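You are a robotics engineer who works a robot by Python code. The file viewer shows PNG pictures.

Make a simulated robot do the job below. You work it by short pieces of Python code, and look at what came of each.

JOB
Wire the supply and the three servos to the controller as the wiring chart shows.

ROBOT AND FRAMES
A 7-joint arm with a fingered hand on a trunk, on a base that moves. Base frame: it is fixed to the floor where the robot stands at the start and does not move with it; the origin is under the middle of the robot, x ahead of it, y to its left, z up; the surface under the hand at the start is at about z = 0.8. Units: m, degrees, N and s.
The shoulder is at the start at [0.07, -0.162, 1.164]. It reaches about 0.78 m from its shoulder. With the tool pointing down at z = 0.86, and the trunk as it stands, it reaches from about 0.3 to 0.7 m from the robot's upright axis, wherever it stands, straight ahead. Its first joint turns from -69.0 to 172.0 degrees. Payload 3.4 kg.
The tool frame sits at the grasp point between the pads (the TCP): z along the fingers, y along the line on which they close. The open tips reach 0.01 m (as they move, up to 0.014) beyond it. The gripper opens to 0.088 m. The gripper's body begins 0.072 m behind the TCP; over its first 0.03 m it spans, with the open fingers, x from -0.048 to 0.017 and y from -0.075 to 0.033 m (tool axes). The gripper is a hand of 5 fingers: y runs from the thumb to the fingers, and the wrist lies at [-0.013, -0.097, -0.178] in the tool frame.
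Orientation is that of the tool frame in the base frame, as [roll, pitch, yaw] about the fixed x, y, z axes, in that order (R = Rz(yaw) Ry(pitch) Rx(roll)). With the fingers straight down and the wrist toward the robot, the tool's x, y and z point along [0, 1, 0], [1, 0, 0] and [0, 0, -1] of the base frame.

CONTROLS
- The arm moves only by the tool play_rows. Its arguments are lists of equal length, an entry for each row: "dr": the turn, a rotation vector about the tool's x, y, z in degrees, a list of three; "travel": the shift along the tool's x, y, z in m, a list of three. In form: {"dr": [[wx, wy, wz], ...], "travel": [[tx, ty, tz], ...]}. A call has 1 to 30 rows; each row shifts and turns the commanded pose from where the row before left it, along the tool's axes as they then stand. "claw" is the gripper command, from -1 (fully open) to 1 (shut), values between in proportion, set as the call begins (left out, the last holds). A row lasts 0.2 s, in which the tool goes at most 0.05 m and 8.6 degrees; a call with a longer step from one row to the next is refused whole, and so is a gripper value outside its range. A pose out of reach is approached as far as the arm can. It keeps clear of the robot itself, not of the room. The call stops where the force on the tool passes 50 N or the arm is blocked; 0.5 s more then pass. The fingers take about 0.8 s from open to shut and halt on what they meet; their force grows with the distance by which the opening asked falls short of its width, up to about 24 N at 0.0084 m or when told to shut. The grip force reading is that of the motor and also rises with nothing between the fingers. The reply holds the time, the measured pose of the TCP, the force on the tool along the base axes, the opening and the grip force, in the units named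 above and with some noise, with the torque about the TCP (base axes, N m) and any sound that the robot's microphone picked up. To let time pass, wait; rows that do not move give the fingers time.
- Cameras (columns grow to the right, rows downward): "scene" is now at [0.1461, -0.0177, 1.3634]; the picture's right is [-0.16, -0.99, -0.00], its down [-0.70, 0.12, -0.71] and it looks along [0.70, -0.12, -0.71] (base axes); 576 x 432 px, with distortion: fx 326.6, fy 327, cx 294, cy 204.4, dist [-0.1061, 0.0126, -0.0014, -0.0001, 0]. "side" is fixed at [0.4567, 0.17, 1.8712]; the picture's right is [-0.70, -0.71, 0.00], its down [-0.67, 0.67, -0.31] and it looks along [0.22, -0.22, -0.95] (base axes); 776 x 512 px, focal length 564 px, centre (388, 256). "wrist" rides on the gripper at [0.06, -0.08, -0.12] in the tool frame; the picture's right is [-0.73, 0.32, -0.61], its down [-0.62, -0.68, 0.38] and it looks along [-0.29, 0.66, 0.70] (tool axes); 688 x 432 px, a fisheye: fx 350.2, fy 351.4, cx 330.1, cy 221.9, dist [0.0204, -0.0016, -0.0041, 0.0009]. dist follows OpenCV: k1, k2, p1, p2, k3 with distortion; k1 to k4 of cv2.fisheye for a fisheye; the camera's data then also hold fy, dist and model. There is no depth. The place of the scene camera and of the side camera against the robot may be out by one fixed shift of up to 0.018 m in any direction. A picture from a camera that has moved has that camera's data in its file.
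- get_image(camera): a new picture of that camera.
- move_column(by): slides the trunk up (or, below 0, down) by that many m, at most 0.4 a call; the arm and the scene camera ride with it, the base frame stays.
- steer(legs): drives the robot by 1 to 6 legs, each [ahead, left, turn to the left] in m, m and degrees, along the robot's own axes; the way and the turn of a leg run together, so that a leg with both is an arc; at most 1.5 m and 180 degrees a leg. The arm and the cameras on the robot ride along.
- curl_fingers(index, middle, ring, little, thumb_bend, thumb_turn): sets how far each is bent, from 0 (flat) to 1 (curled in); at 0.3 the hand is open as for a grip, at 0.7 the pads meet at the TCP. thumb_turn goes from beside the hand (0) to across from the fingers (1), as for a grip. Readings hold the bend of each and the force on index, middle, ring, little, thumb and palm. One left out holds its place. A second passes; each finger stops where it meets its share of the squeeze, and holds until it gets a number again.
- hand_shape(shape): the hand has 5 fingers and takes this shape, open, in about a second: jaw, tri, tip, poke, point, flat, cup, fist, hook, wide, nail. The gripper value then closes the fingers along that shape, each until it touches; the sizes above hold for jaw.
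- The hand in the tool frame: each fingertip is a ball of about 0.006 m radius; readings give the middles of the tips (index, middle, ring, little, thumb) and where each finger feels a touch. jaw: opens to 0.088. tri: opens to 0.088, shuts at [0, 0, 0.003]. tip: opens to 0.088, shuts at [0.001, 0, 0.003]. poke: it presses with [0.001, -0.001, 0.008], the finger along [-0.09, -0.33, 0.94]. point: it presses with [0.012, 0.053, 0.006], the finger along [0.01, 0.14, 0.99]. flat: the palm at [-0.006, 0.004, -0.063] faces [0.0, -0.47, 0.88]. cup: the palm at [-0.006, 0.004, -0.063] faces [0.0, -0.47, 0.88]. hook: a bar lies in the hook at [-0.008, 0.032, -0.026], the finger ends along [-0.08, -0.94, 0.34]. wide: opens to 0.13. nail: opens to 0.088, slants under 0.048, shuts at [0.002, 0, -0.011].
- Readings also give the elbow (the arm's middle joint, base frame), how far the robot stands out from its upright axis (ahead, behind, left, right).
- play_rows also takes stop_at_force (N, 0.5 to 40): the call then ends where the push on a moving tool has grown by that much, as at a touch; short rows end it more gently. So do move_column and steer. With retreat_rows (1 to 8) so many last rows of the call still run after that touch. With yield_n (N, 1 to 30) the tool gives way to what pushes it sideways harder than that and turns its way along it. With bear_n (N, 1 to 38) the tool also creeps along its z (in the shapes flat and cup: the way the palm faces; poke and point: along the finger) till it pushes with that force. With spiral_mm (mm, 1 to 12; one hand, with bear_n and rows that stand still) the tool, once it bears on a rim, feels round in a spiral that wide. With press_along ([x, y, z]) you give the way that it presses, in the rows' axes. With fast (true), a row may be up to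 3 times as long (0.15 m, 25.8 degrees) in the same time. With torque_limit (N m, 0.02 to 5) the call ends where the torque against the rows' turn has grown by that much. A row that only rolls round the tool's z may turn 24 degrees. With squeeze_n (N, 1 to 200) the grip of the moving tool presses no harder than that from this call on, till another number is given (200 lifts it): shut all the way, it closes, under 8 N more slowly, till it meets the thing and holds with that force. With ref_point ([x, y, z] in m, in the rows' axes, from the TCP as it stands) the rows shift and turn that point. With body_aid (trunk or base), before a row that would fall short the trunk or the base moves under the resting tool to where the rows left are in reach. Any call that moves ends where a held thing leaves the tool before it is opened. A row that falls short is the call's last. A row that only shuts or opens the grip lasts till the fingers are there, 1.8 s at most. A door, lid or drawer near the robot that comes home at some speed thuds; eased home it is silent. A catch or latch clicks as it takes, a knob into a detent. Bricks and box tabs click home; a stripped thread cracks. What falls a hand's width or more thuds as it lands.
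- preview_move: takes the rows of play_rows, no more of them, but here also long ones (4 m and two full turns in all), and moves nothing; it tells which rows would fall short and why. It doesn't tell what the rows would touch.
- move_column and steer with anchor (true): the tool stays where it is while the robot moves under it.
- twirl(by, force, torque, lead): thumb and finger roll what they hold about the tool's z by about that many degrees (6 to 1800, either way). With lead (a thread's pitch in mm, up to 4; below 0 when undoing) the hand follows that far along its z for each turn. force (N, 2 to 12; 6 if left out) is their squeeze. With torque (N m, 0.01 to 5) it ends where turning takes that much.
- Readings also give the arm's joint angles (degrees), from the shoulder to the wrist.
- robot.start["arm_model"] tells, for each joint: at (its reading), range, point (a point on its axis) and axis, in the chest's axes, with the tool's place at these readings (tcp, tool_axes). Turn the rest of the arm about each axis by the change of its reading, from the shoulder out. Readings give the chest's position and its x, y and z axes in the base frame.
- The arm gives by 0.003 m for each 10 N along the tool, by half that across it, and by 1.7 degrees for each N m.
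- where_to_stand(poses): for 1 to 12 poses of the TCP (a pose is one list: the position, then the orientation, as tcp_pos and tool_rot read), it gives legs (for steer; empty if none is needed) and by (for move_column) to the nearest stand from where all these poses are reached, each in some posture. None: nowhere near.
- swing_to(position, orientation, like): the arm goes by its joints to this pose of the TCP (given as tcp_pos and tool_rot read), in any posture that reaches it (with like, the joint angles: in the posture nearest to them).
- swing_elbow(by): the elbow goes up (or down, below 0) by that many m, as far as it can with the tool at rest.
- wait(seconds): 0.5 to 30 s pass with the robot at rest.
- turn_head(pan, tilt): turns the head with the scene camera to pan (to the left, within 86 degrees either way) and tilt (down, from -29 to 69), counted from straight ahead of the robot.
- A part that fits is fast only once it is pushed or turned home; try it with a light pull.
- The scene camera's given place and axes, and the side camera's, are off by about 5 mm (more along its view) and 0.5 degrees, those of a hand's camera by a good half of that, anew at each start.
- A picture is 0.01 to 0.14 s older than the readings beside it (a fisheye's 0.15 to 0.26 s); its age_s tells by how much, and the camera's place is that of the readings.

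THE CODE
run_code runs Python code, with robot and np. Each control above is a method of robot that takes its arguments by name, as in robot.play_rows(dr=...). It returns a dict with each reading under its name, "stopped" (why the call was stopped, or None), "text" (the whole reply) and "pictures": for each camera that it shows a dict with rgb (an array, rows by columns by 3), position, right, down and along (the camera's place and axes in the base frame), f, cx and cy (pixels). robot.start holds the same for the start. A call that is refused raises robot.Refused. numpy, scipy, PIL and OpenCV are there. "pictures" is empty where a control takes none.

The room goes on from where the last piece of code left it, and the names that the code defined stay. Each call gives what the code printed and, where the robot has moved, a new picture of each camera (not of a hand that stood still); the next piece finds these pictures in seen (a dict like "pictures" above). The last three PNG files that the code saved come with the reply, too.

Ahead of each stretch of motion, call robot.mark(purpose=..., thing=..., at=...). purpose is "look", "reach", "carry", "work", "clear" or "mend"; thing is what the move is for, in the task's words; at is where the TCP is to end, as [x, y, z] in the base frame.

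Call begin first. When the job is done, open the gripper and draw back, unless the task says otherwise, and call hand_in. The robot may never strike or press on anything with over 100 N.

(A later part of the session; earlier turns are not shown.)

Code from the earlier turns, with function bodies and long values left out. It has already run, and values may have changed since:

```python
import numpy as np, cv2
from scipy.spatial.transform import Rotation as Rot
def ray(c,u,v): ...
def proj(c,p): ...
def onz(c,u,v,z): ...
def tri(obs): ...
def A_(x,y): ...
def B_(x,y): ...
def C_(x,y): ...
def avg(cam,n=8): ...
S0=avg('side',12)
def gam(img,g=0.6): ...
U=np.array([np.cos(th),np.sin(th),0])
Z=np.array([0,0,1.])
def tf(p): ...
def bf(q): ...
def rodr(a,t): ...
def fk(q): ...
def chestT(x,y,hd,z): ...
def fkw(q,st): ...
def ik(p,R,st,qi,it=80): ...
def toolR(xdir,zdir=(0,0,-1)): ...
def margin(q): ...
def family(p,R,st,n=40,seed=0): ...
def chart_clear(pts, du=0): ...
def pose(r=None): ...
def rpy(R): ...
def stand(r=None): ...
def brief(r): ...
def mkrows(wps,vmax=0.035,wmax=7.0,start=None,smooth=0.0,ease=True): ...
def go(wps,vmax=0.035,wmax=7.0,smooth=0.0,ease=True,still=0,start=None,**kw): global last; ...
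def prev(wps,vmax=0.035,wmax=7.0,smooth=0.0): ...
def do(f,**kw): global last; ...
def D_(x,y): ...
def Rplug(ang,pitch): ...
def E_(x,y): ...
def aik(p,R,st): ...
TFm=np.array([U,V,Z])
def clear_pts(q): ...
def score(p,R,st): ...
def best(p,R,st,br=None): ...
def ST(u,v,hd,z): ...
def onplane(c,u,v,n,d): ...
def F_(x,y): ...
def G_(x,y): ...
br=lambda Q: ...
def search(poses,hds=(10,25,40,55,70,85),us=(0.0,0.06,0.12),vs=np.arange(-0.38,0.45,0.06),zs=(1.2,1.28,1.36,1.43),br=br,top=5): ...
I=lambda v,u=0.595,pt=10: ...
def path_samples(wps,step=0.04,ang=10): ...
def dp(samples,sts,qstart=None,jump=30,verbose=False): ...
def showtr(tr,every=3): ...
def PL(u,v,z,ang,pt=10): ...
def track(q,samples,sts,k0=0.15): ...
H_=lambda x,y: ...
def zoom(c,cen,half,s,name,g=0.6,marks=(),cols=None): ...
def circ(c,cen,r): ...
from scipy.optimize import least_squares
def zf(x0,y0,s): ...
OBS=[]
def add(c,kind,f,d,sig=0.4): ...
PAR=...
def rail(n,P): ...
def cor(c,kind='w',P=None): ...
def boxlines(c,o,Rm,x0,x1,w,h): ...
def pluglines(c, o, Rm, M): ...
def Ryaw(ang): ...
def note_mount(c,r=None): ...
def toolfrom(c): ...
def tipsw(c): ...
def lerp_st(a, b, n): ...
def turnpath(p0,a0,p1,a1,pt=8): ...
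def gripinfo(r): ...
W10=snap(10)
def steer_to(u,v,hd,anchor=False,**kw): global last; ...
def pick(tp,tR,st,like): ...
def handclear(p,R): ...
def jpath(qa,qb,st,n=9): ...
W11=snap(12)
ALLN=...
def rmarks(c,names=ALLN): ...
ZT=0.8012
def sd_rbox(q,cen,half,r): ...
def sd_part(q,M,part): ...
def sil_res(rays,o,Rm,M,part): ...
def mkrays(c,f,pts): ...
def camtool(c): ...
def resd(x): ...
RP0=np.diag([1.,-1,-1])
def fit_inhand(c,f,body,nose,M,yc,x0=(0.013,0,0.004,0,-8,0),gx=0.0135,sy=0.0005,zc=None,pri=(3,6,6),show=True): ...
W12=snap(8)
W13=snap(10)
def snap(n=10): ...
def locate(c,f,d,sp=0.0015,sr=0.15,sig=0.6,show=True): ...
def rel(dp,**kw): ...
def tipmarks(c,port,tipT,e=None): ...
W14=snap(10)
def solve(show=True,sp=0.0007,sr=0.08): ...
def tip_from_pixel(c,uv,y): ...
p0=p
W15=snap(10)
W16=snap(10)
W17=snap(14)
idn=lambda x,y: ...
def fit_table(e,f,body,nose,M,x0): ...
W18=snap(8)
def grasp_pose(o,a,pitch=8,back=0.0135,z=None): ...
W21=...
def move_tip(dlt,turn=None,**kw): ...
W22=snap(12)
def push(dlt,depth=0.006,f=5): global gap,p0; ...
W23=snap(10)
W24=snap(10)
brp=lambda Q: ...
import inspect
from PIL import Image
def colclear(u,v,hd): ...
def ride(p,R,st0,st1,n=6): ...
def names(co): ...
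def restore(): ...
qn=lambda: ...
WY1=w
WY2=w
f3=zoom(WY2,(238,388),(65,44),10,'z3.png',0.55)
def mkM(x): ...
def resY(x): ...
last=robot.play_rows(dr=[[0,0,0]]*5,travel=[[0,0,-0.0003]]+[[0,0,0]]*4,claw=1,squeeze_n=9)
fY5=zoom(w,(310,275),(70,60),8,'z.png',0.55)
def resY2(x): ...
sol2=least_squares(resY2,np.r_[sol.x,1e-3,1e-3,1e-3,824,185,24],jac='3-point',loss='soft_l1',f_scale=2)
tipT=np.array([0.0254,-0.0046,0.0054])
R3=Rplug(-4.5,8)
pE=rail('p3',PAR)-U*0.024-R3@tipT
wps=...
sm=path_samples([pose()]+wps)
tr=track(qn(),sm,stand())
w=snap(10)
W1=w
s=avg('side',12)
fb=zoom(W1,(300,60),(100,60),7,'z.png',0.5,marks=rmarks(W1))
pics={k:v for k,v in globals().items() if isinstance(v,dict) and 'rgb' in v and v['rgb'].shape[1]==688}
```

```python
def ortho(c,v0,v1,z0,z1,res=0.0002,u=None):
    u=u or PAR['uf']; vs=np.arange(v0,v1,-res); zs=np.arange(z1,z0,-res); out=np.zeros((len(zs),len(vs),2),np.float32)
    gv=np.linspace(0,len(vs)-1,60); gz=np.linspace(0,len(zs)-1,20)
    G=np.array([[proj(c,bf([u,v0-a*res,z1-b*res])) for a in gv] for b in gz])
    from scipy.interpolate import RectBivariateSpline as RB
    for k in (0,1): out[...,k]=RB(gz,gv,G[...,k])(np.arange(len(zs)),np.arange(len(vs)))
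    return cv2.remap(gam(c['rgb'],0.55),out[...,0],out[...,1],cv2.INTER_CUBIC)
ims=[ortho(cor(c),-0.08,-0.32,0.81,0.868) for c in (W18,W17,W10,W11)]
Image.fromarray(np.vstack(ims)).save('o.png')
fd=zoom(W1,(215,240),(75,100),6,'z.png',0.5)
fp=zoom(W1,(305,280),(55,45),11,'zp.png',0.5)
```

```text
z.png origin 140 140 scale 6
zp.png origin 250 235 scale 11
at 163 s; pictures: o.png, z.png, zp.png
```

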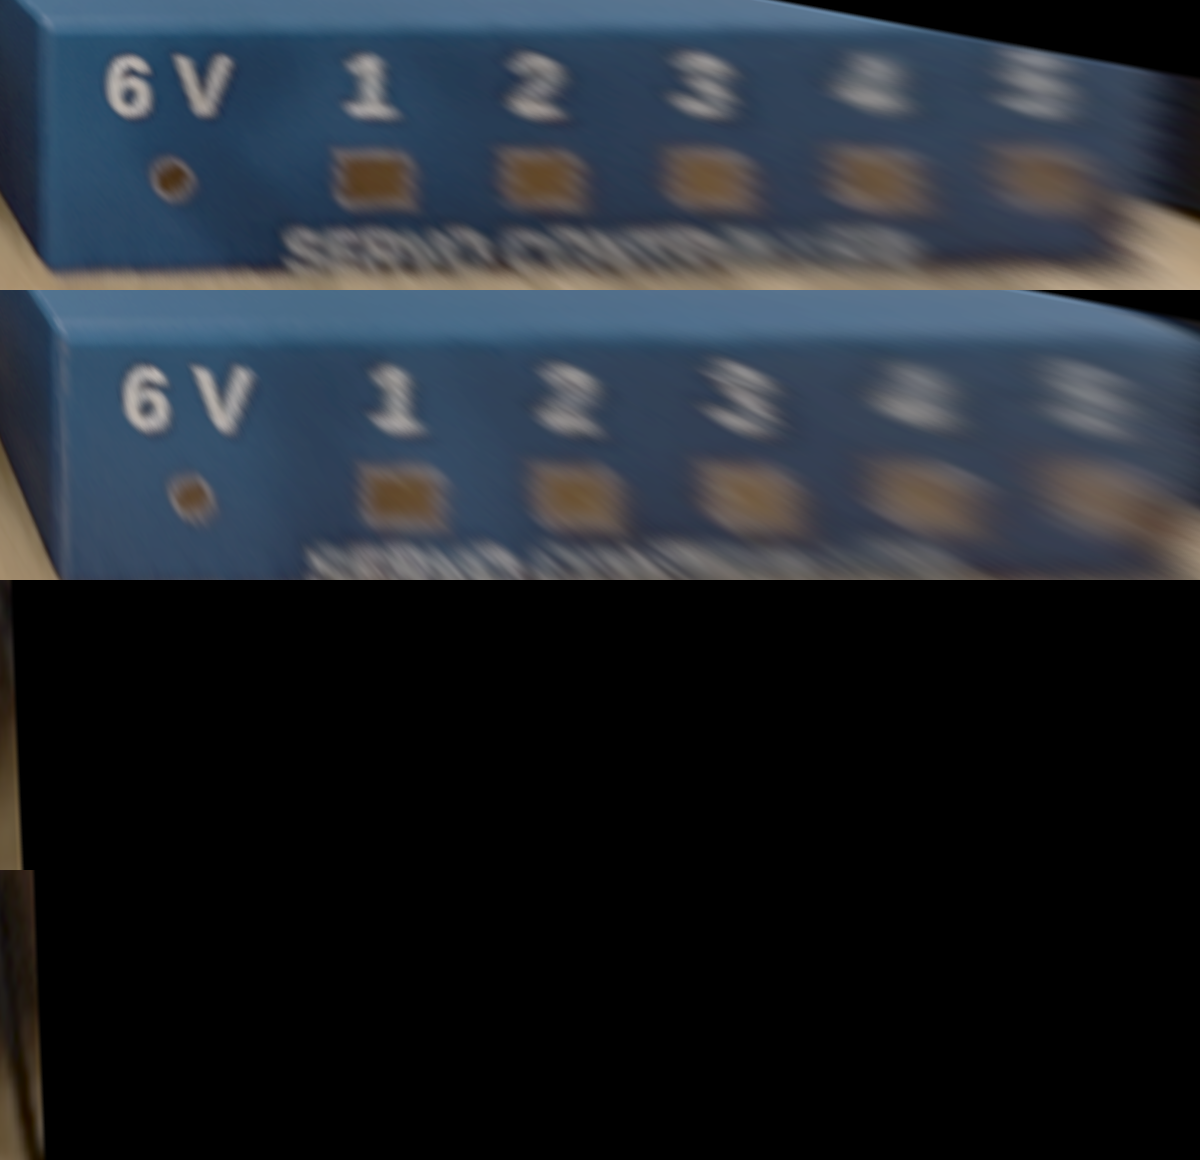

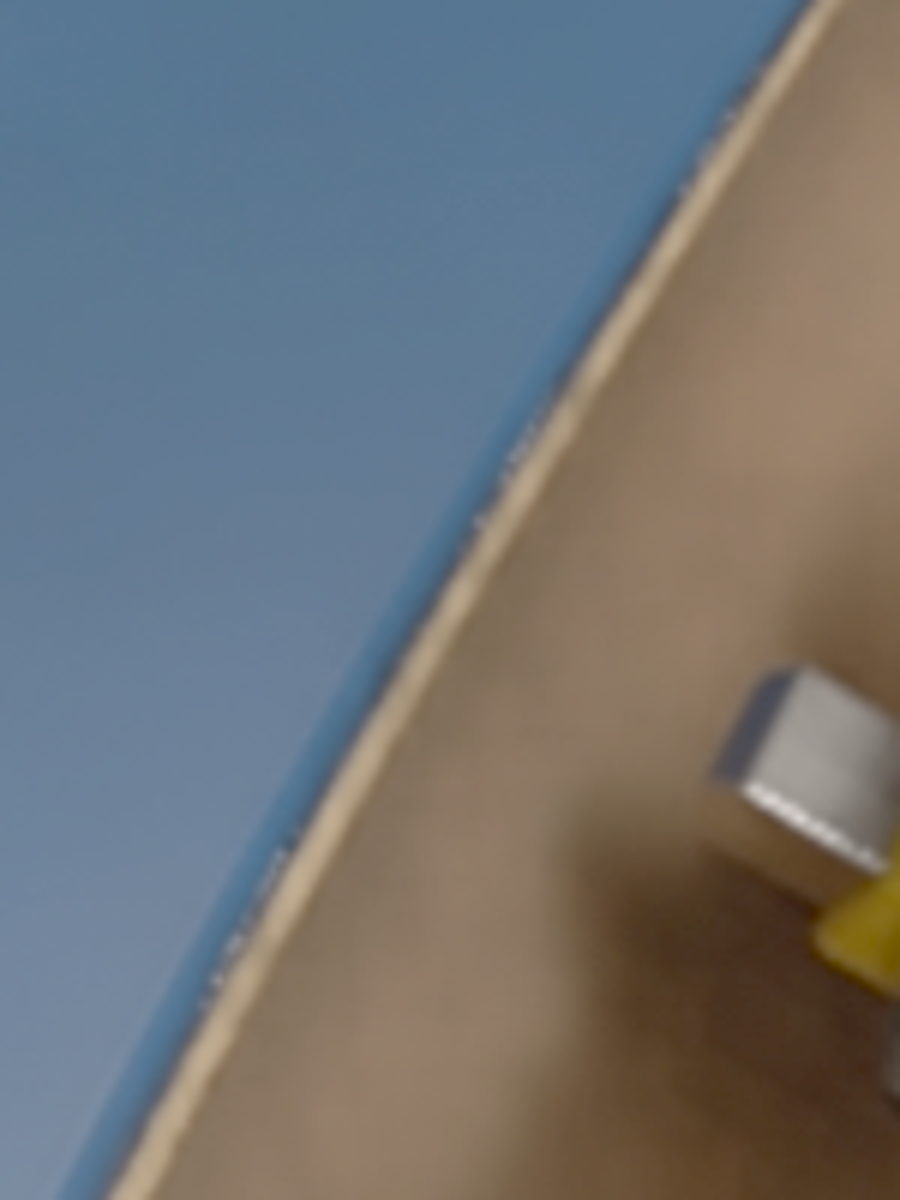

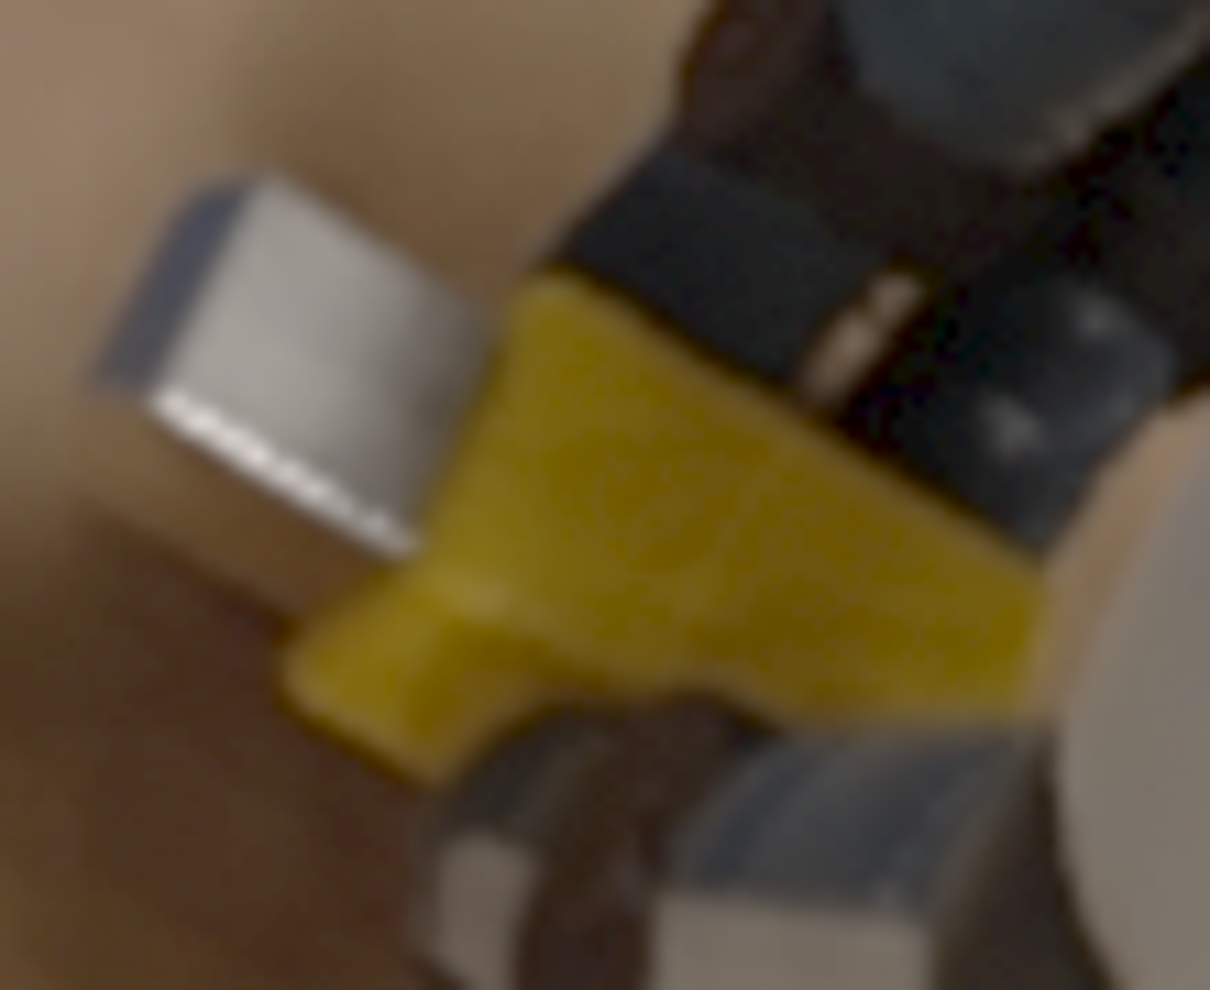

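```python
restore()
_sd_old=globals().get('_sd_old',sd_part)
def sd_part(q,M,part):
    if part=='n' and 'c' in M:
        d=sd_rbox(q,[(M['nl']-0.004)/2,0,0],[(M['nl']+0.004)/2,M['nw']/2,M['nh']/2],0.0006)
        xx=q[...,0]-(M['nl']-M['c']); k=M['k']; n=np.hypot(1,k)
        return np.maximum(d,np.maximum((np.abs(q[...,2])-M['nh']/2+k*xx)/n,(np.abs(q[...,1])-M['nw']/2+k*xx)/n))
    return _sd_old(q,M,part)
def line_res(rays,o,Rm,a,d):
    org,D=rays; P=o+Rm@np.array(a); dd=Rm@np.array(d,float); n=np.cross(D,dd); n/=np.linalg.norm(n,axis=1)[:,None]; return n@(P-org)
crease=lambda rays,o,Rm,M: line_res(rays,o,Rm,[M['nl']-M['c'],0,M['nh']/2],[0,1,0])
CR=[(mkrays(cor(WY2),f3,[(290,130),(225,250),(190,305)]),1,0),(mkrays(cor(WY1),f1,[(550,112),(495,200)]),0,2),(mkrays(cor(WY1),f1,[(245,605),(185,707)]),1,2)]
ct=camtool(W1)
H1=dict(b=mkrays(ct,fp,[(610,292),(800,405),(1020,543),(552,268),(1050,590),(1033,690),(320,715),(410,772),(280,675),(310,625)]),n=mkrays(ct,fp,[(300,192),(400,258),(470,305),(170,225),(112,340),(235,178),(130,535),(270,612)]),c=mkrays(ct,fp,[(250,205),(210,288),(165,375)]))
H5=dict(b=mkrays(ct,fY5,[(520,378),(640,445),(780,520),(470,362),(848,570),(838,640),(340,690),(400,720),(305,660)]),n=mkrays(ct,fY5,[(280,312),(350,352),(420,392),(185,350),(150,430),(230,300),(160,535),(230,578),(295,615)]),c=mkrays(ct,fY5,[(252,320),(228,390),(200,460)]))
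def unh(x): return x[:3]/1000,Rot.from_euler('xyz',x[3:],degrees=True).as_matrix()@RP0
def hres(H,x,M,g0=(-0.0007,-0.0024,0.0018),a0=(0,-8,-2),pri=(2.5,2.5,5),sg=(0.001,0.0006,0.0006)):
    o,Rm=unh(x); g=o-0.0145*Rm[:,0]
    return np.r_[sil_res(H['b'],o,Rm,M,'b')/0.0002,sil_res(H['n'],o,Rm,M,'n')/0.00015,crease(H['c'],o,Rm,M)/0.00015 if 'c' in H else [],(g-g0)/np.array(sg),(x[3:]-a0)/np.array(pri)]
_mk=globals().get('_mk',mkM); CK=[0.002,0.6]
def mkM(x): M=_mk(x); M['c'],M['k']=CK; return M
def resY3(x):
    CK[:]=[x[28]/1e3,x[29]]; M=mkM(x); out=list(resY2(x[:28]))
    for rr,k,vw in CR:
        y=x[7+3*k:10+3*k]; o=bf([y[0]/1e3,y[1]/1e3,ZT+M['h']/2])+x[13+3*vw:16+3*vw]/1e3; out+=list(crease(rr,o,Ryaw(y[2]),M)/0.0003)
    return np.r_[out,hres(H5,x[30:36],M,a0=(0,-8,-4),pri=(2,2,3)),hres(H1,x[36:42],M),(x[29]-0.6)/0.3]
sol3=least_squares(resY3,np.r_[sol2.x,2,0.6,13.6,-3.7,3.8,0.1,-8,-4,13.6,-3,3.8,0.1,-8,-2],jac='3-point',loss='soft_l1',f_scale=2); sd=np.sqrt(np.diag(np.linalg.pinv(sol3.jac.T@sol3.jac)))
print(sol3.x.round(2)); print(sd.round(2)); print(np.sqrt(np.mean(sol3.fun**2)))
x=sol3.x; CK[:]=[x[28]/1e3,x[29]]; USB=mkM(x); oT,RmT=unh(x[36:42]); tipT=oT+USB['nl']*RmT[:,0]; print('tip',tipT.round(4))
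_=zoom(W1,(305,280),(55,45),11,'zp.png',0.5,marks=pluglines(ct,oT,RmT,USB))
for k,dv_ in ((2,0.0012),(3,0.0008),(4,0.0)):
    q=tf(rail('p%d'%k,PAR)); PAR.update({'f_d%d0'%k:q[0]-0.0003,'f_d%d1'%k:q[1]+dv_,'f_d%d2'%k:q[2]+0.0184})
pts={n:fb(*xy) for n,xy in dict(ctl_TBR=(238,246),ctl_TFR=(790,578),sh_TFL=(935,370),sh_TBL=(472,84),sh_TFR=(1075,192)).items()}
e,pt_,Rt_=locate(W1,idn,pts,sp=0.002)
pts.update({n:fd(*xy) for n,xy in dict(f_d2=(247,927),f_d3=(507,471),f_d4=(708,155)).items()})
e,pt_,Rt_=locate(W1,idn,pts,sp=0.002)
print('tcp true',tf(pt_),'tip to port (uvz mm)',tf(rail('p3',PAR)-(pt_+Rt_@tipT))*1000,'plug axes',tf(Rt_@RmT[:,0]),tf(Rt_@RmT[:,1]))
```

```text
[ 26.38  16.6   14.71   2.78  12.05  11.81   7.8  824.16 183.52  20.44
 807.54 227.67  20.37   0.     0.     0.71  -2.51  -1.74  -0.25   1.2
  -0.09   1.22  -0.37  -0.15   0.18 822.89 185.01  24.2    1.87   0.73
  12.91  -3.27   4.98  -0.25  -7.98  -6.01  13.38  -3.57   4.09   1.16
  -8.04  -2.88]
[0.24 0.17 0.35 0.25 0.18 0.15 0.27 0.18 0.27 0.28 0.18 0.16 0.28 0.01
 0.01 0.48 0.37 0.22 0.89 0.12 0.2  0.91 0.12 0.27 0.44 0.17 0.3  0.5
 0.12 0.09 0.27 0.35 0.56 1.61 0.77 0.58 0.25 0.33 0.53 1.93 1.01 0.69]
1.106216970219494
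tip [ 0.0253 -0.0042  0.0058]
zp.png origin 250 235 scale 11
camera shift uvz mm [ 0.59 -0.65 -1.89] turn [ 0.03 -0.06  0.01] res px [ 0.5 -0.  -0.7  0.4  0.4 -0.   0.2 -0.6 -0.6  0.1]
camera shift uvz mm [0.42 1.86 0.13] turn [ 0.16  0.   -0.02] res px [ 1.4  0.4 -1.2  0.1 -0.3 -0.   0.5 -0.  -1.3  0.3 -0.7  0.9 -0.1 -0.
  2.3 -5. ]
tcp true [ 0.5658 -0.2219  0.8352] tip to port (uvz mm) [22.4239  1.3519 -0.1096] plug axes [ 0.9995 -0.0307  0.0046] [0.0306 0.9993 0.0208]
at 163 s; pictures: zp.png
```

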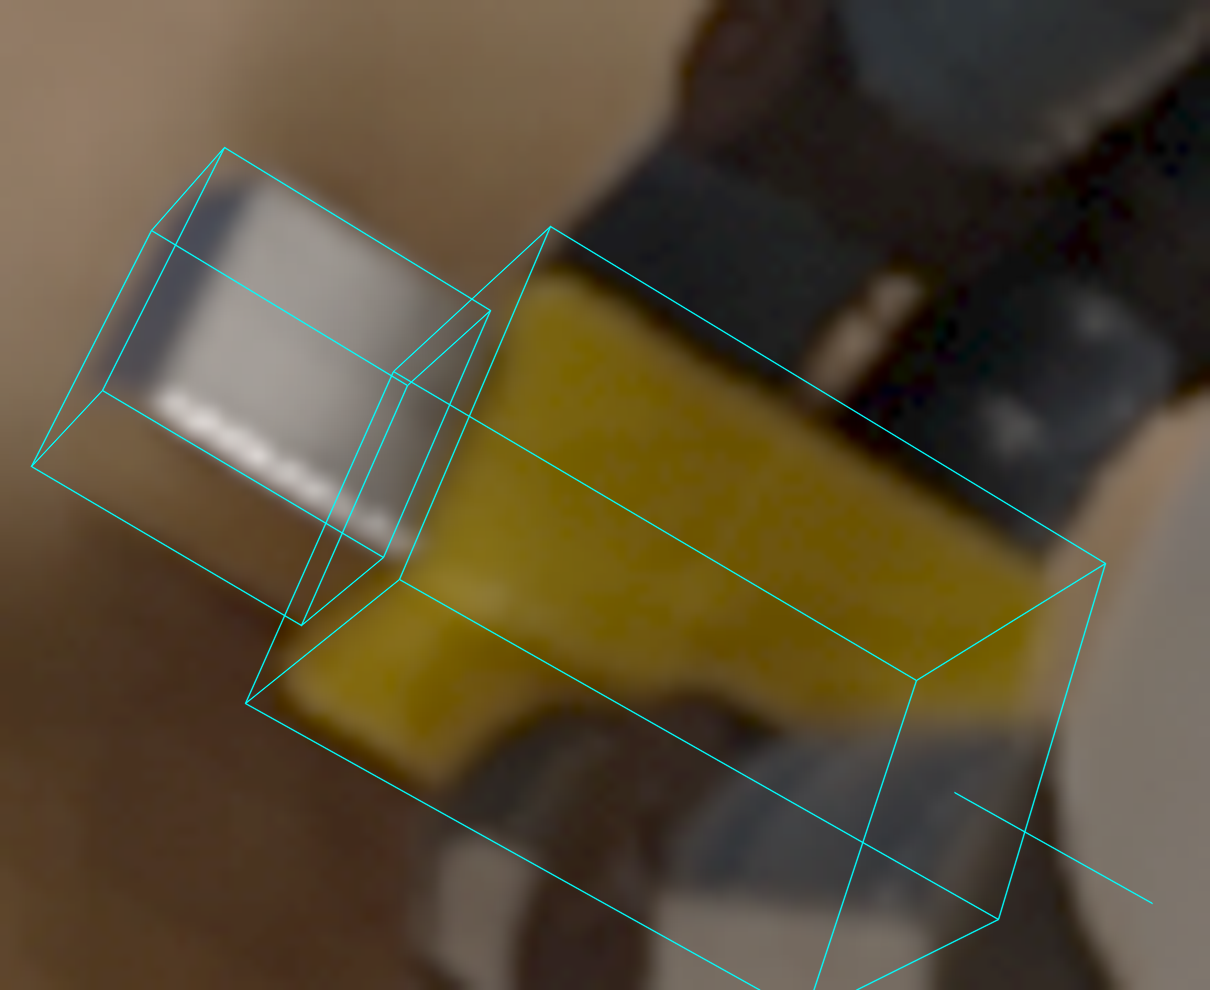

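```python
from scipy.ndimage import map_coordinates, gaussian_filter
CB=dict(uf=PAR['uf'],ub=PAR['ub'],L=PAR['ctl_L'],R=PAR['ctl_R'],t=PAR['ctl_t'],r=0.002)
def box_sd(org,D,B):
    o=TFm@org; Dl=D@TFm.T; zc=B['t']-0.02
    t0=(zc-o[2])/Dl[:,2]; t1=(B['t']+0.006-o[2])/Dl[:,2]
    ts=t1[:,None]+(t0-t1)[:,None]*np.linspace(0,1,160)[None]
    q=o+Dl[:,None]*ts[...,None]
    q[...,0]+=np.sin(np.radians(PAR['th']))*(q[...,1]+0.25)
    return sd_rbox(q,[(B['uf']+B['ub'])/2,(B['L']+B['R'])/2,B['t']-0.05],[(B['ub']-B['uf'])/2,(B['L']-B['R'])/2,0.05],B['r']).min(1)
def blue_edges(c,e=None,B=CB):
    e=e or cor(c); im=c['rgb'].astype(float); ch=gaussian_filter(im[...,2]-im[...,0],0.6); cu,cv_=tf(e['position'])[:2]; out=[]
    segs=[]
    if cu<B['ub']-0.004: segs.append(([B['ub'],B['L']-0.006],[B['ub'],B['R']+0.006],[1,0],30))
    if cu>B['uf']-0.001: segs.append(([B['uf'],B['L']-0.006],[B['uf'],B['R']+0.006],[-1,0],30))
    if cv_>B['R']+0.004: segs.append(([B['uf']+0.005,B['R']],[B['ub']-0.005,B['R']],[0,-1],10))
    if cv_<B['L']-0.004: segs.append(([B['uf']+0.005,B['L']],[B['ub']-0.005,B['L']],[0,1],10))
    for a,b,nn,n in segs:
        a,b=np.array(a),np.array(b)
        for f in np.linspace(0,1,n):
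            q=np.r_[a+(b-a)*f,B['t']-0.001]; P=proj(e,bf(q)); T=proj(e,bf(q+np.r_[(b-a)*0.01,0]))-P; T/=np.linalg.norm(T); N=np.array([-T[1],T[0]])
            if N@(proj(e,bf(q+np.r_[np.array(nn)*0.001,0]))-P)<0: N=-N
            if not(9<P[0]<679 and 9<P[1]<423): continue
            s=np.linspace(-9,9,73); pr=np.mean([map_coordinates(ch,[(P+k*T)[1]+s*N[1],(P+k*T)[0]+s*N[0]],order=1) for k in(-2,-1,0,1,2)],0)
            g=-np.gradient(pr); i=np.argmax(g[10:-10])+10; hi,lo=pr[i-10],pr[i+10]
            if hi<15 or hi-lo<22: continue
            seg=pr[i-10:i+11]; j=np.argmax(seg<(hi+lo)/2); ss=s[i-10+j-1]+0.25*(seg[j-1]-(hi+lo)/2)/(seg[j-1]-seg[j])
            out.append(P+ss*N)
    return np.array(out)
def nudged(cc,x,sp,sr):
    e=dict(cc); e['position']=cc['position']+x[:3]*sp; Rn=Rot.from_rotvec(x[3:]*sr,degrees=True).as_matrix()
    for a in('right','down','along'): e[a]=Rn@cc[a]
    return e,Rn
VW=[W12,W13,W14,W15,W16,W17,W18,W21,W22,W23,W24,W1]
ED=[]
for c in VW:
    pp=blue_edges(c); cc=cor(c); D=np.array([ray(cc,*p)[1] for p in pp]) if len(pp) else np.zeros((0,3))
    ob=[(o[2],o[3],o[4]) for o in OBS if o[0] is c and not o[2].startswith('f_')]
    ED.append((cc,D,ob)); print(len(pp),len(ob),np.round(np.median(box_sd(cc['position'],D,CB))*1e3,2) if len(pp) else None,end=' | ')
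ED[-1]=(ED[-1][0],ED[-1][1],[(n,np.array(p),0.8) for n,p in pts.items() if not n.startswith('f_')])
def resB(x):
    B=dict(zip(('uf','ub','L','R','t'),x[:5]/1e3)); B['r']=0.002; out=[]
    for k,(cc,D,ob) in enumerate(ED):
        nz=x[5+6*k:11+6*k]; e,Rn=nudged(cc,nz,0.0015,0.15)
        if len(D): out+=list(box_sd(e['position'],D@Rn.T,B)/0.00025)
        for n,uv,sg in ob: out+=list((proj(e,rail(n,PAR))-uv)/max(sg,0.5))
        out+=list(nz)
    return np.r_[out,(x[:5]-[CB[k]*1e3 for k in('uf','ub','L','R','t')])/[0.7,0.7,0.7,0.7,0.7]]
solB=least_squares(resB,np.r_[[CB[k]*1e3 for k in('uf','ub','L','R','t')],np.zeros(6*len(ED))],loss='soft_l1',f_scale=1.5,max_nfev=15,diff_step=None,x_scale=1.0,jac='3-point')
sd=np.sqrt(np.diag(np.linalg.pinv(solB.jac.T@solB.jac)))
print(); print(solB.x[:5].round(2),sd[:5].round(2),[round(CB[k]*1e3,2) for k in('uf','ub','L','R','t')],np.sqrt(np.mean(solB.fun**2)))
for k in range(len(ED)): nz=solB.x[5+6*k:11+6*k]; print(tf(nz[:3]*1.5).round(2),(nz[3:]*0.15).round(2),(sd[5+6*k:8+6*k]*1.5).round(2))
```

```text
22 0 1.78 | 40 11 2.72 | 66 6 1.85 | 70 0 0.86 | 40 7 2.11 | 10 13 -0.17 | 8 0 1.47 | 33 0 1.11 | 70 0 1.12 | 64 0 0.71 | 40 0 0.62 | 30 0 1.6 | 
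[ 613.96  663.11  -89.45 -308.95  863.16] [0.12 0.17 0.7  0.66 0.29] [np.float64(614.42), np.float64(662.17), np.float64(-89.45), np.float64(-307.66), np.float64(862.63)] 0.4789621542900181
[ 0.77 -0.01 -2.41] [ 0.02 -0.03  0.1 ] [0.59 1.49 0.65]
[ 0.74 -0.24  0.21] [ 0.12 -0.   -0.72] [0.38 0.2  0.42]
[-0.82 -1.54 -0.69] [0.12 0.04 0.06] [0.28 0.17 0.36]
[-0.33  0.06  0.97] [0.2  0.03 0.11] [0.36 0.97 0.5 ]
[-0.45 -0.19 -1.5 ] [0.11 0.01 0.06] [0.39 0.27 0.46]
[ 1.13  0.57 -0.54] [-0.04 -0.28  0.13] [0.37 0.17 0.37]
[-0.26 -0.   -0.36] [ 0.01  0.01 -0.01] [1.26 1.49 0.96]
[ 0.43  0.3  -0.57] [0.05 0.02 0.  ] [0.71 1.38 0.77]
[-0.07 -0.24 -0.5 ] [0.11 0.03 0.1 ] [0.32 0.83 0.38]
[ 0.16 -0.23  0.31] [0.01 0.   0.06] [0.34 0.81 0.41]
[ 0.33  0.13 -0.15] [ 0.   -0.05  0.03] [0.69 1.33 0.91]
[ 0.23 -0.21 -1.85] [-0.   -0.06  0.09] [0.53 0.85 0.68]
at 163 s; pictures: none, as the robot has not moved
```

```python
CB2=dict(zip(('uf','ub','L','R','t'),solB.x[:5]/1e3)); CB2['r']=0.002
def locate2(c,pts={},sp=0.0015,sr=0.12,prior=np.zeros(3),show=True):
    cc=cor(c); cc['position']=cc['position']+prior; pp=blue_edges(c,cc); D=np.array([ray(cc,*p)[1] for p in pp])
    def res_(x):
        e,Rn=nudged(cc,x,sp,sr); out=list(box_sd(e['position'],D@Rn.T,CB2)/0.0003) if len(pp) else []
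        for n,uv in pts.items(): out+=list((proj(e,rail(n,PAR))-uv)/0.8)
        return np.r_[out,x]
    s=least_squares(res_,np.zeros(6)+1e-3,loss='soft_l1',f_scale=1.5,jac='3-point'); e,_=nudged(cc,s.x,sp,sr)
    if show: print(len(pp),'edge pts; shift uvz mm',tf((s.x[:3]*sp+prior)*1e3).round(2),'turn',(s.x[3:]*sr).round(2),'rms',np.sqrt(np.mean(s.fun**2)).round(2))
    ct=camtool(c); R=np.c_[e['right'],e['down'],e['along']]@np.c_[ct['right'],ct['down'],ct['along']].T
    return e,e['position']-R@ct['position'],R
e,pt_,Rt_=locate2(W1,{n:p for n,p in pts.items() if not n.startswith('f_')})
dlt=rail('p3',PAR)-(pt_+Rt_@tipT); print('tip to port',tf(dlt)*1e3,tf(Rt_@RmT[:,0]))
robot.mark(purpose='work',thing='yellow lead, first plug into controller port 3',at=[float(x) for x in pose()[0]+dlt+U*0.012])
move_tip(dlt-U*0.005,rodr(Z,np.radians(1.7)),vmax=0.006,still=3); gripinfo(last)
w=snap(10); W2_=w
e,pt_,Rt_=locate2(w)
fb=zoom(w,(340,70),(110,70),6,'z.png',0.5,marks=[proj(e,rail(n,PAR)) for n in ('ctl_TBR','ctl_TFR','sh_TFL','sh_TBL','sh_TFR','f_horn')])
fp=zoom(w,(305,280),(55,45),11,'zp.png',0.5,marks=pluglines(camtool(w),oT,RmT,USB)+tipmarks(w,'p3',tipT,e))
print('tip to port',tf(rail('p3',PAR)-(pt_+Rt_@tipT))*1e3,tf(Rt_@RmT[:,0]))
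```

```text
30 edge pts; shift uvz mm [ 0.32 -0.26 -1.86] turn [-0.01 -0.03  0.08] rms 0.36
tip to port [22.3783  3.8829  1.6696] [ 0.9996 -0.0289  0.0049]
t 164.3 stop None tcp(uvz) [ 0.5814 -0.2189  0.8369] x [ 0.9887 -0.0518  0.1409] z [ 0.141  -0.0021 -0.99  ]
  F(uvz) [ 0.7 -0.1 -0.1] T [0.   0.01 0.02] w 0.0078 ff 9.4 [5.9, 3.8, 0.1, 0.1, 9.7, 0.0] q [16.2, 74.8, -121.9, 86.0, -130.2, 29.2, 43.6] elb [ 0.5755 -0.0569  1.2657] chest [ 0.1166 -0.0317  1.3704]
  > mean force: [-0.03, 0.36, -0.34]
  > touch: [[0.0077, 0.006, 0.004], [-0.0061, 0.0057, 0.0027], -, -, [0.0006, -0.0095, 0.0032]]
  > joints allow a turn about the tool's z of: [10.0, -30.0]
164.3 idx [8.3 9.3 4. ] mid [-6.7 10.6  2.9] th [ -0.1 -14.2   2.7] yaw -5.0 [5.9, 3.8, 0.1, 0.1, 9.7, 0.0] [0.65, 0.66, 1.0, 1.0, 0.65, 1.0]
55 edge pts; shift uvz mm [ 0.64 -0.11  0.44] turn [ 0.01 -0.02 -0.01] rms 0.16
z.png origin 230 0 scale 6
zp.png origin 250 235 scale 11
tip to port [ 5.6358 -0.5132 -0.4725] [ 1.     -0.0019  0.0022]
at 164 s; pictures: scene, wrist, side, z.png, zp.png
```

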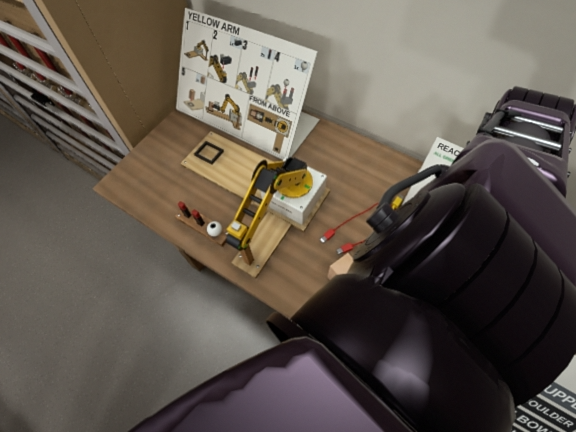

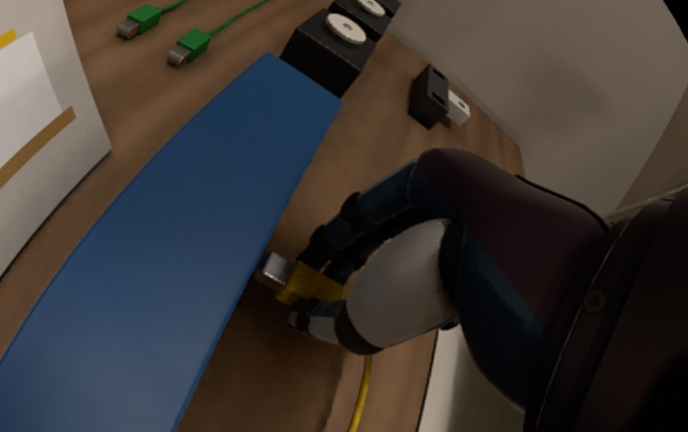

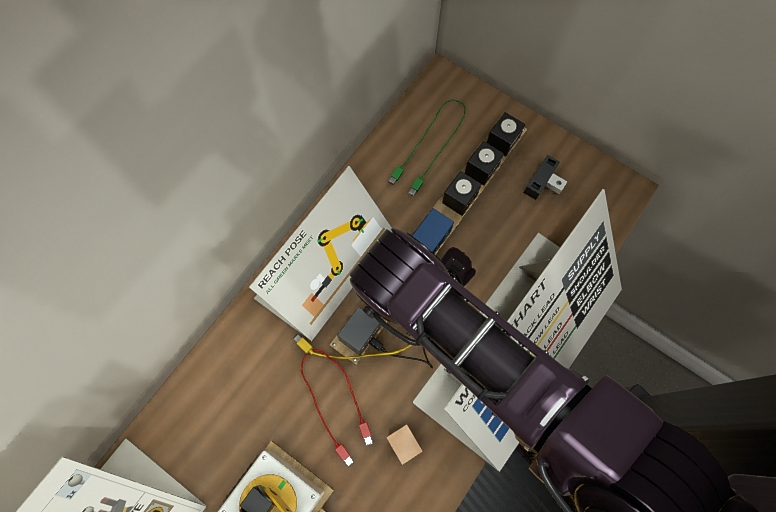

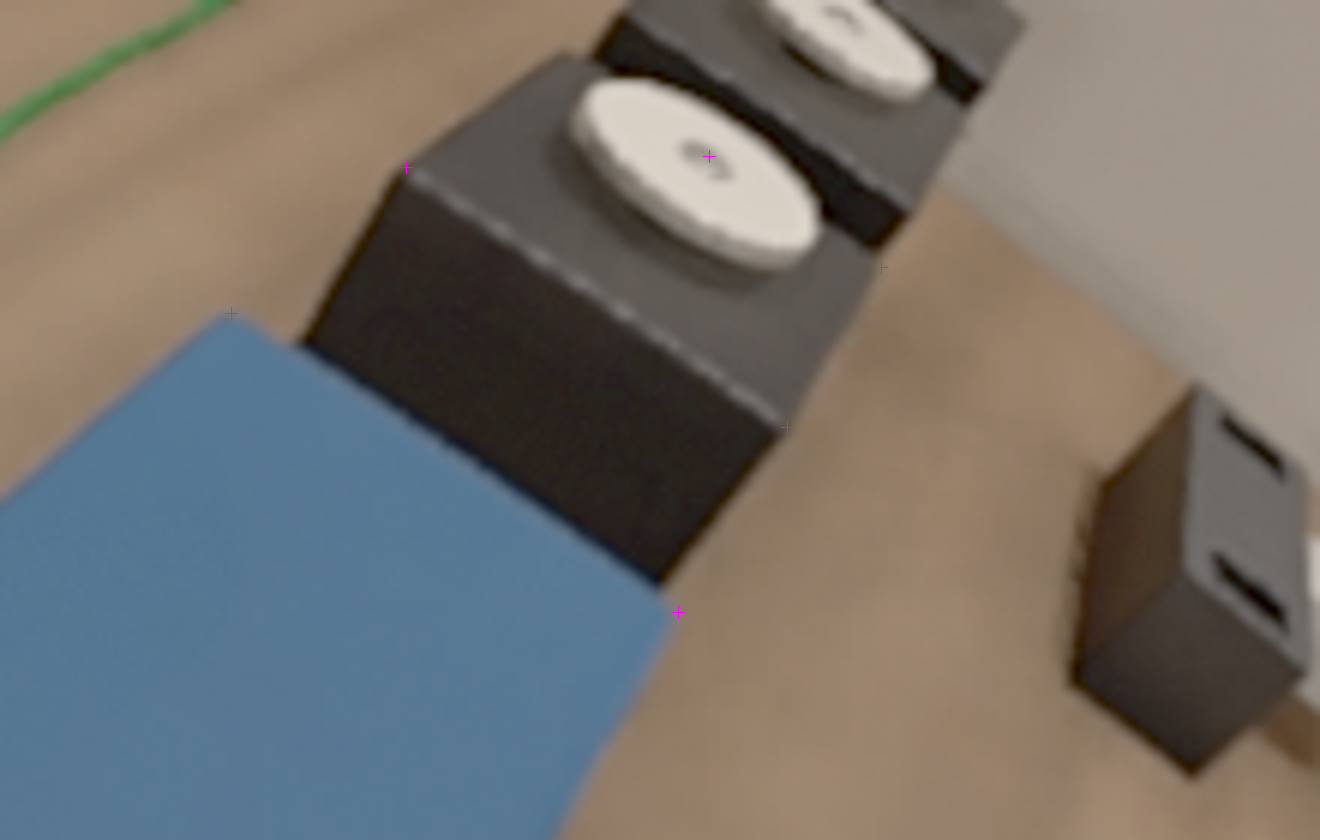

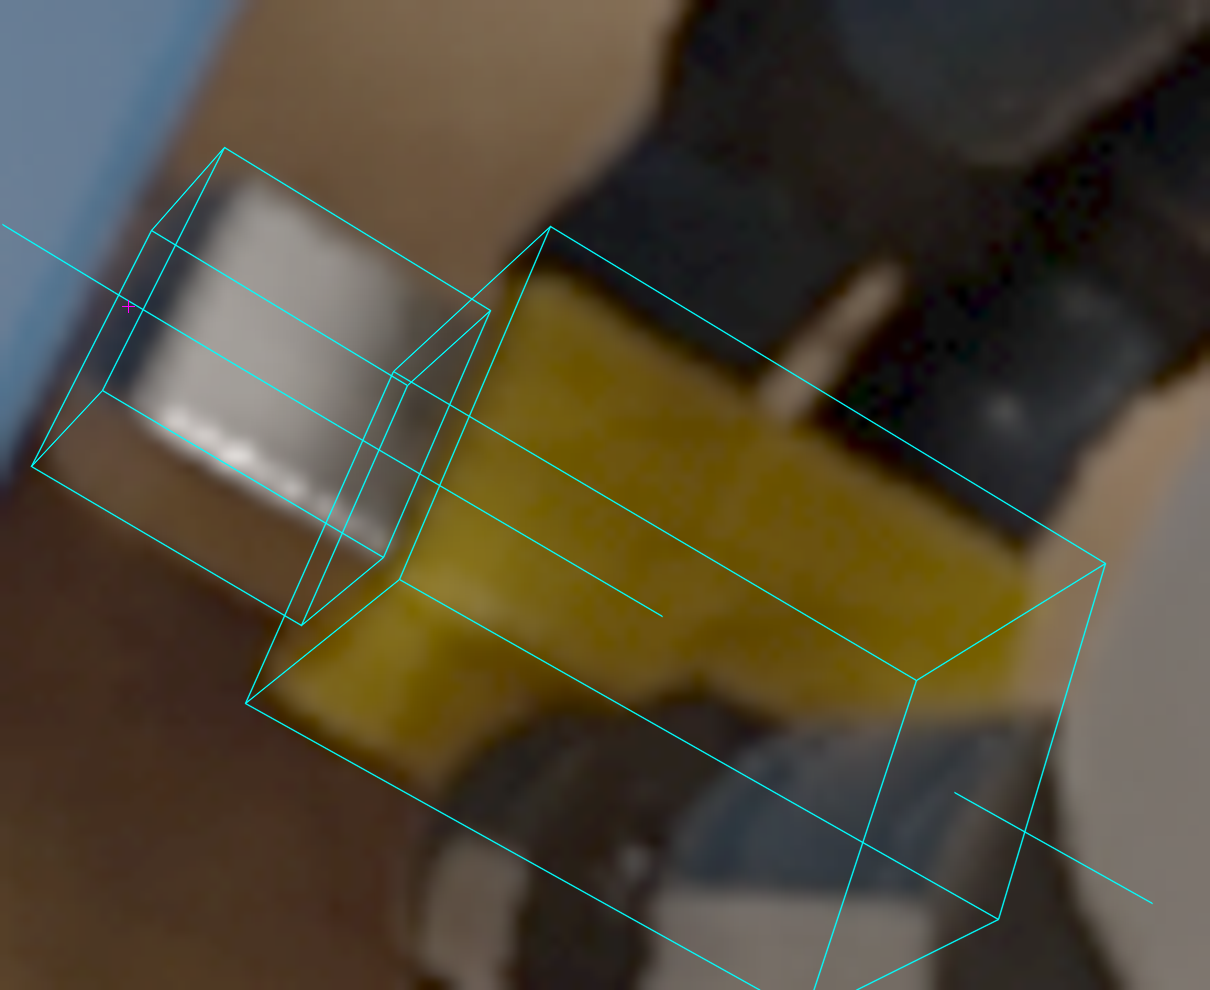

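```python
tipT=tipT+[0.0005,-0.0006,0]
dlt=rail('p3',PAR)-(pt_+Rt_@tipT); print(tf(dlt)*1e3)
push(dlt,0.009,7)
w=snap(8); e,pt_,Rt_=locate2(w)
fp=zoom(w,(305,280),(55,45),11,'zp.png',0.5,marks=pluglines(camtool(w),oT,RmT,USB)+tipmarks(w,'p3',tipT,e))
print('tip to port',tf(rail('p3',PAR)-(pt_+Rt_@tipT))*1e3)
```

```text
[ 5.1105 -1.0864 -0.5472]
t 167.0 stop stopped in row 11: the force on the tool changed by as much as was asked; the commanded pose now lies on the row's line, as far along as the tool got tcp(uvz) [ 0.5905 -0.2203  0.8356] x [ 0.9886 -0.0535  0.1409] z [ 0.1409 -0.0041 -0.99  ]
  F(uvz) [-4.5  0.   1.2] T [-0.04 -0.03  0.  ] w 0.0078 ff 9.0 [6.6, 3.8, 0.0, 0.0, 10.4, 0.0] q [16.4, 74.6, -122.3, 83.4, -126.5, 27.6, 39.7] elb [ 0.5745 -0.0575  1.2625] chest [ 0.1158 -0.0319  1.3706]
  > touch: [[0.0068, 0.0055, 0.0041], [-0.0066, 0.0062, 0.0034], -, -, [0.0, -0.0105, 0.0035]]
  > joints allow a turn about the tool's z of: [10.0, -30.0]
  > stopped in row 11: the force on the tool changed by as much as was asked; the commanded pose now lies on the row's line, as far along as the tool got
167.0 idx [8.3 9.3 4. ] mid [-6.9 11.4  3.3] th [ -0.1 -14.2   2.7] yaw -7.9 [6.6, 3.8, 0.0, 0.0, 10.4, 0.0] [0.66, 0.66, 1.0, 1.0, 0.65, 1.0]
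past the face mm 4.0
56 edge pts; shift uvz mm [-0.67  0.18 -1.58] turn [0.03 0.02 0.06] rms 0.23
zp.png origin 250 235 scale 11
tip to port [-4.6922 -0.0375  0.4366]
at 167 s; pictures: scene, wrist, side, zp.png
```

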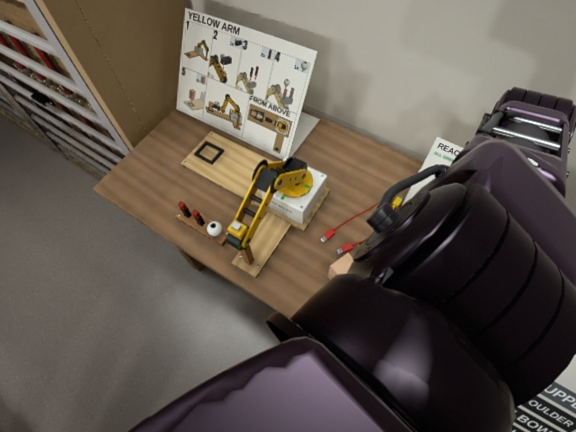

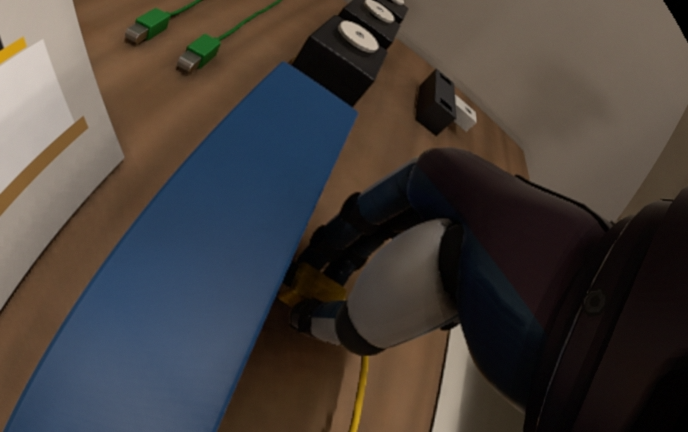

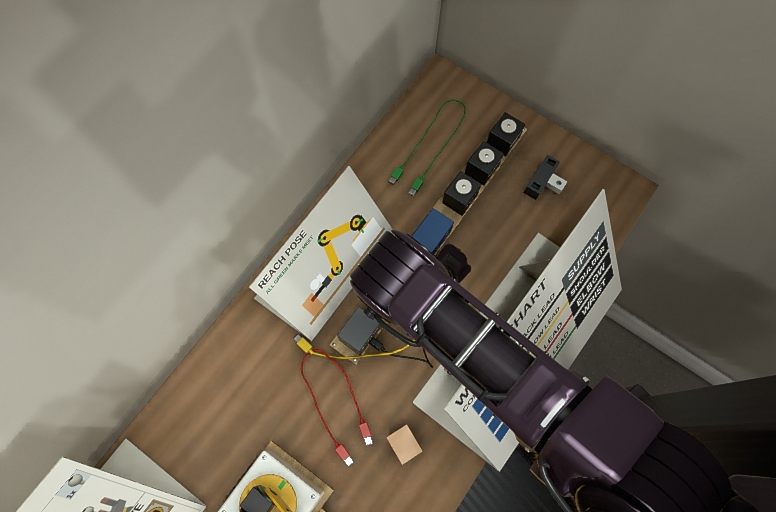

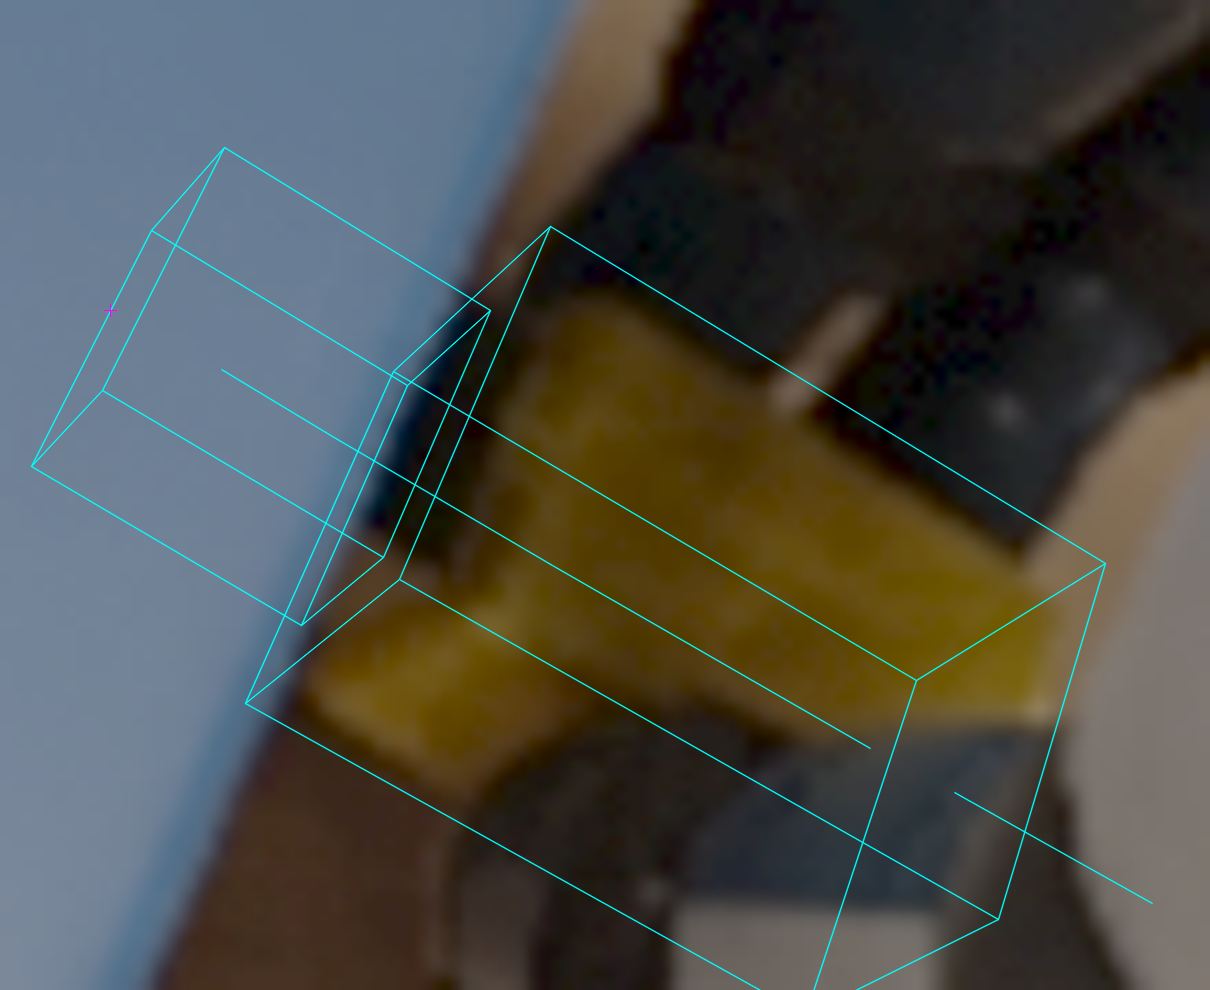

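```python
def more(d,f=14,sq=16,lat=(0,0),v=0.0015):
    p,R=pose(); go([(p+bf([d,lat[0],lat[1]]),None)],vmax=v,ease=False,stop_at_force=f,still=2,squeeze_n=sq); gripinfo(last); print('tcp past the first touch mm',round((tf(pose()[0]-p0)[0]-gap)*1000,1))
def check(port='p3'):
    global w,e,pt_,Rt_,fp
    w=snap(8); e,pt_,Rt_=locate2(w)
    fp=zoom(w,(305,280),(55,45),11,'zp.png',0.5,marks=pluglines(camtool(w),oT,RmT,USB)+tipmarks(w,port,tipT,e))
    print('tip to port',tf(rail(port,PAR)-(pt_+Rt_@tipT))*1e3)
more(0.013,11); check()
```

```text
t 169.4 stop stopped in row 9: the force on the tool changed by as much as was asked; the commanded pose now lies on the row's line, as far along as the tool got tcp(uvz) [ 0.5946 -0.2203  0.8367] x [ 0.99   -0.0536  0.1305] z [ 0.1306 -0.0018 -0.9914]
  F(uvz) [-4.5  0.5  4.9] T [-0.03  0.06  0.04] w 0.0076 ff 15.9 [9.1, 7.8, 0.0, 0.1, 17.5, 0.0] q [16.7, 74.8, -122.6, 82.3, -123.5, 26.5, 36.1] elb [ 0.5772 -0.0535  1.2626] chest [ 0.1162 -0.0313  1.3699]
  > touch: [[0.0075, 0.0057, 0.0033], [-0.007, 0.0068, 0.0032], -, -, [-0.0001, -0.0109, 0.0024]]
  > joints allow a turn about the tool's z of: [10.0, -30.0]
  > stopped in row 9: the force on the tool changed by as much as was asked; the commanded pose now lies on the row's line, as far along as the tool got
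169.4 idx [8.3 9.3 4. ] mid [-6.1 10.2  3.5] th [  0.4 -12.5   3. ] yaw -3.6 [9.1, 7.8, 0.0, 0.1, 17.5, 0.0] [0.66, 0.66, 1.0, 1.0, 0.64, 1.0]
tcp past the first touch mm 8.0
56 edge pts; shift uvz mm [-0.41  0.1   0.14] turn [-0.    0.01  0.07] rms 0.17
zp.png origin 250 235 scale 11
tip to port [-9.3048  0.4496 -0.4197]
at 169 s; pictures: scene, wrist, side, zp.png
```

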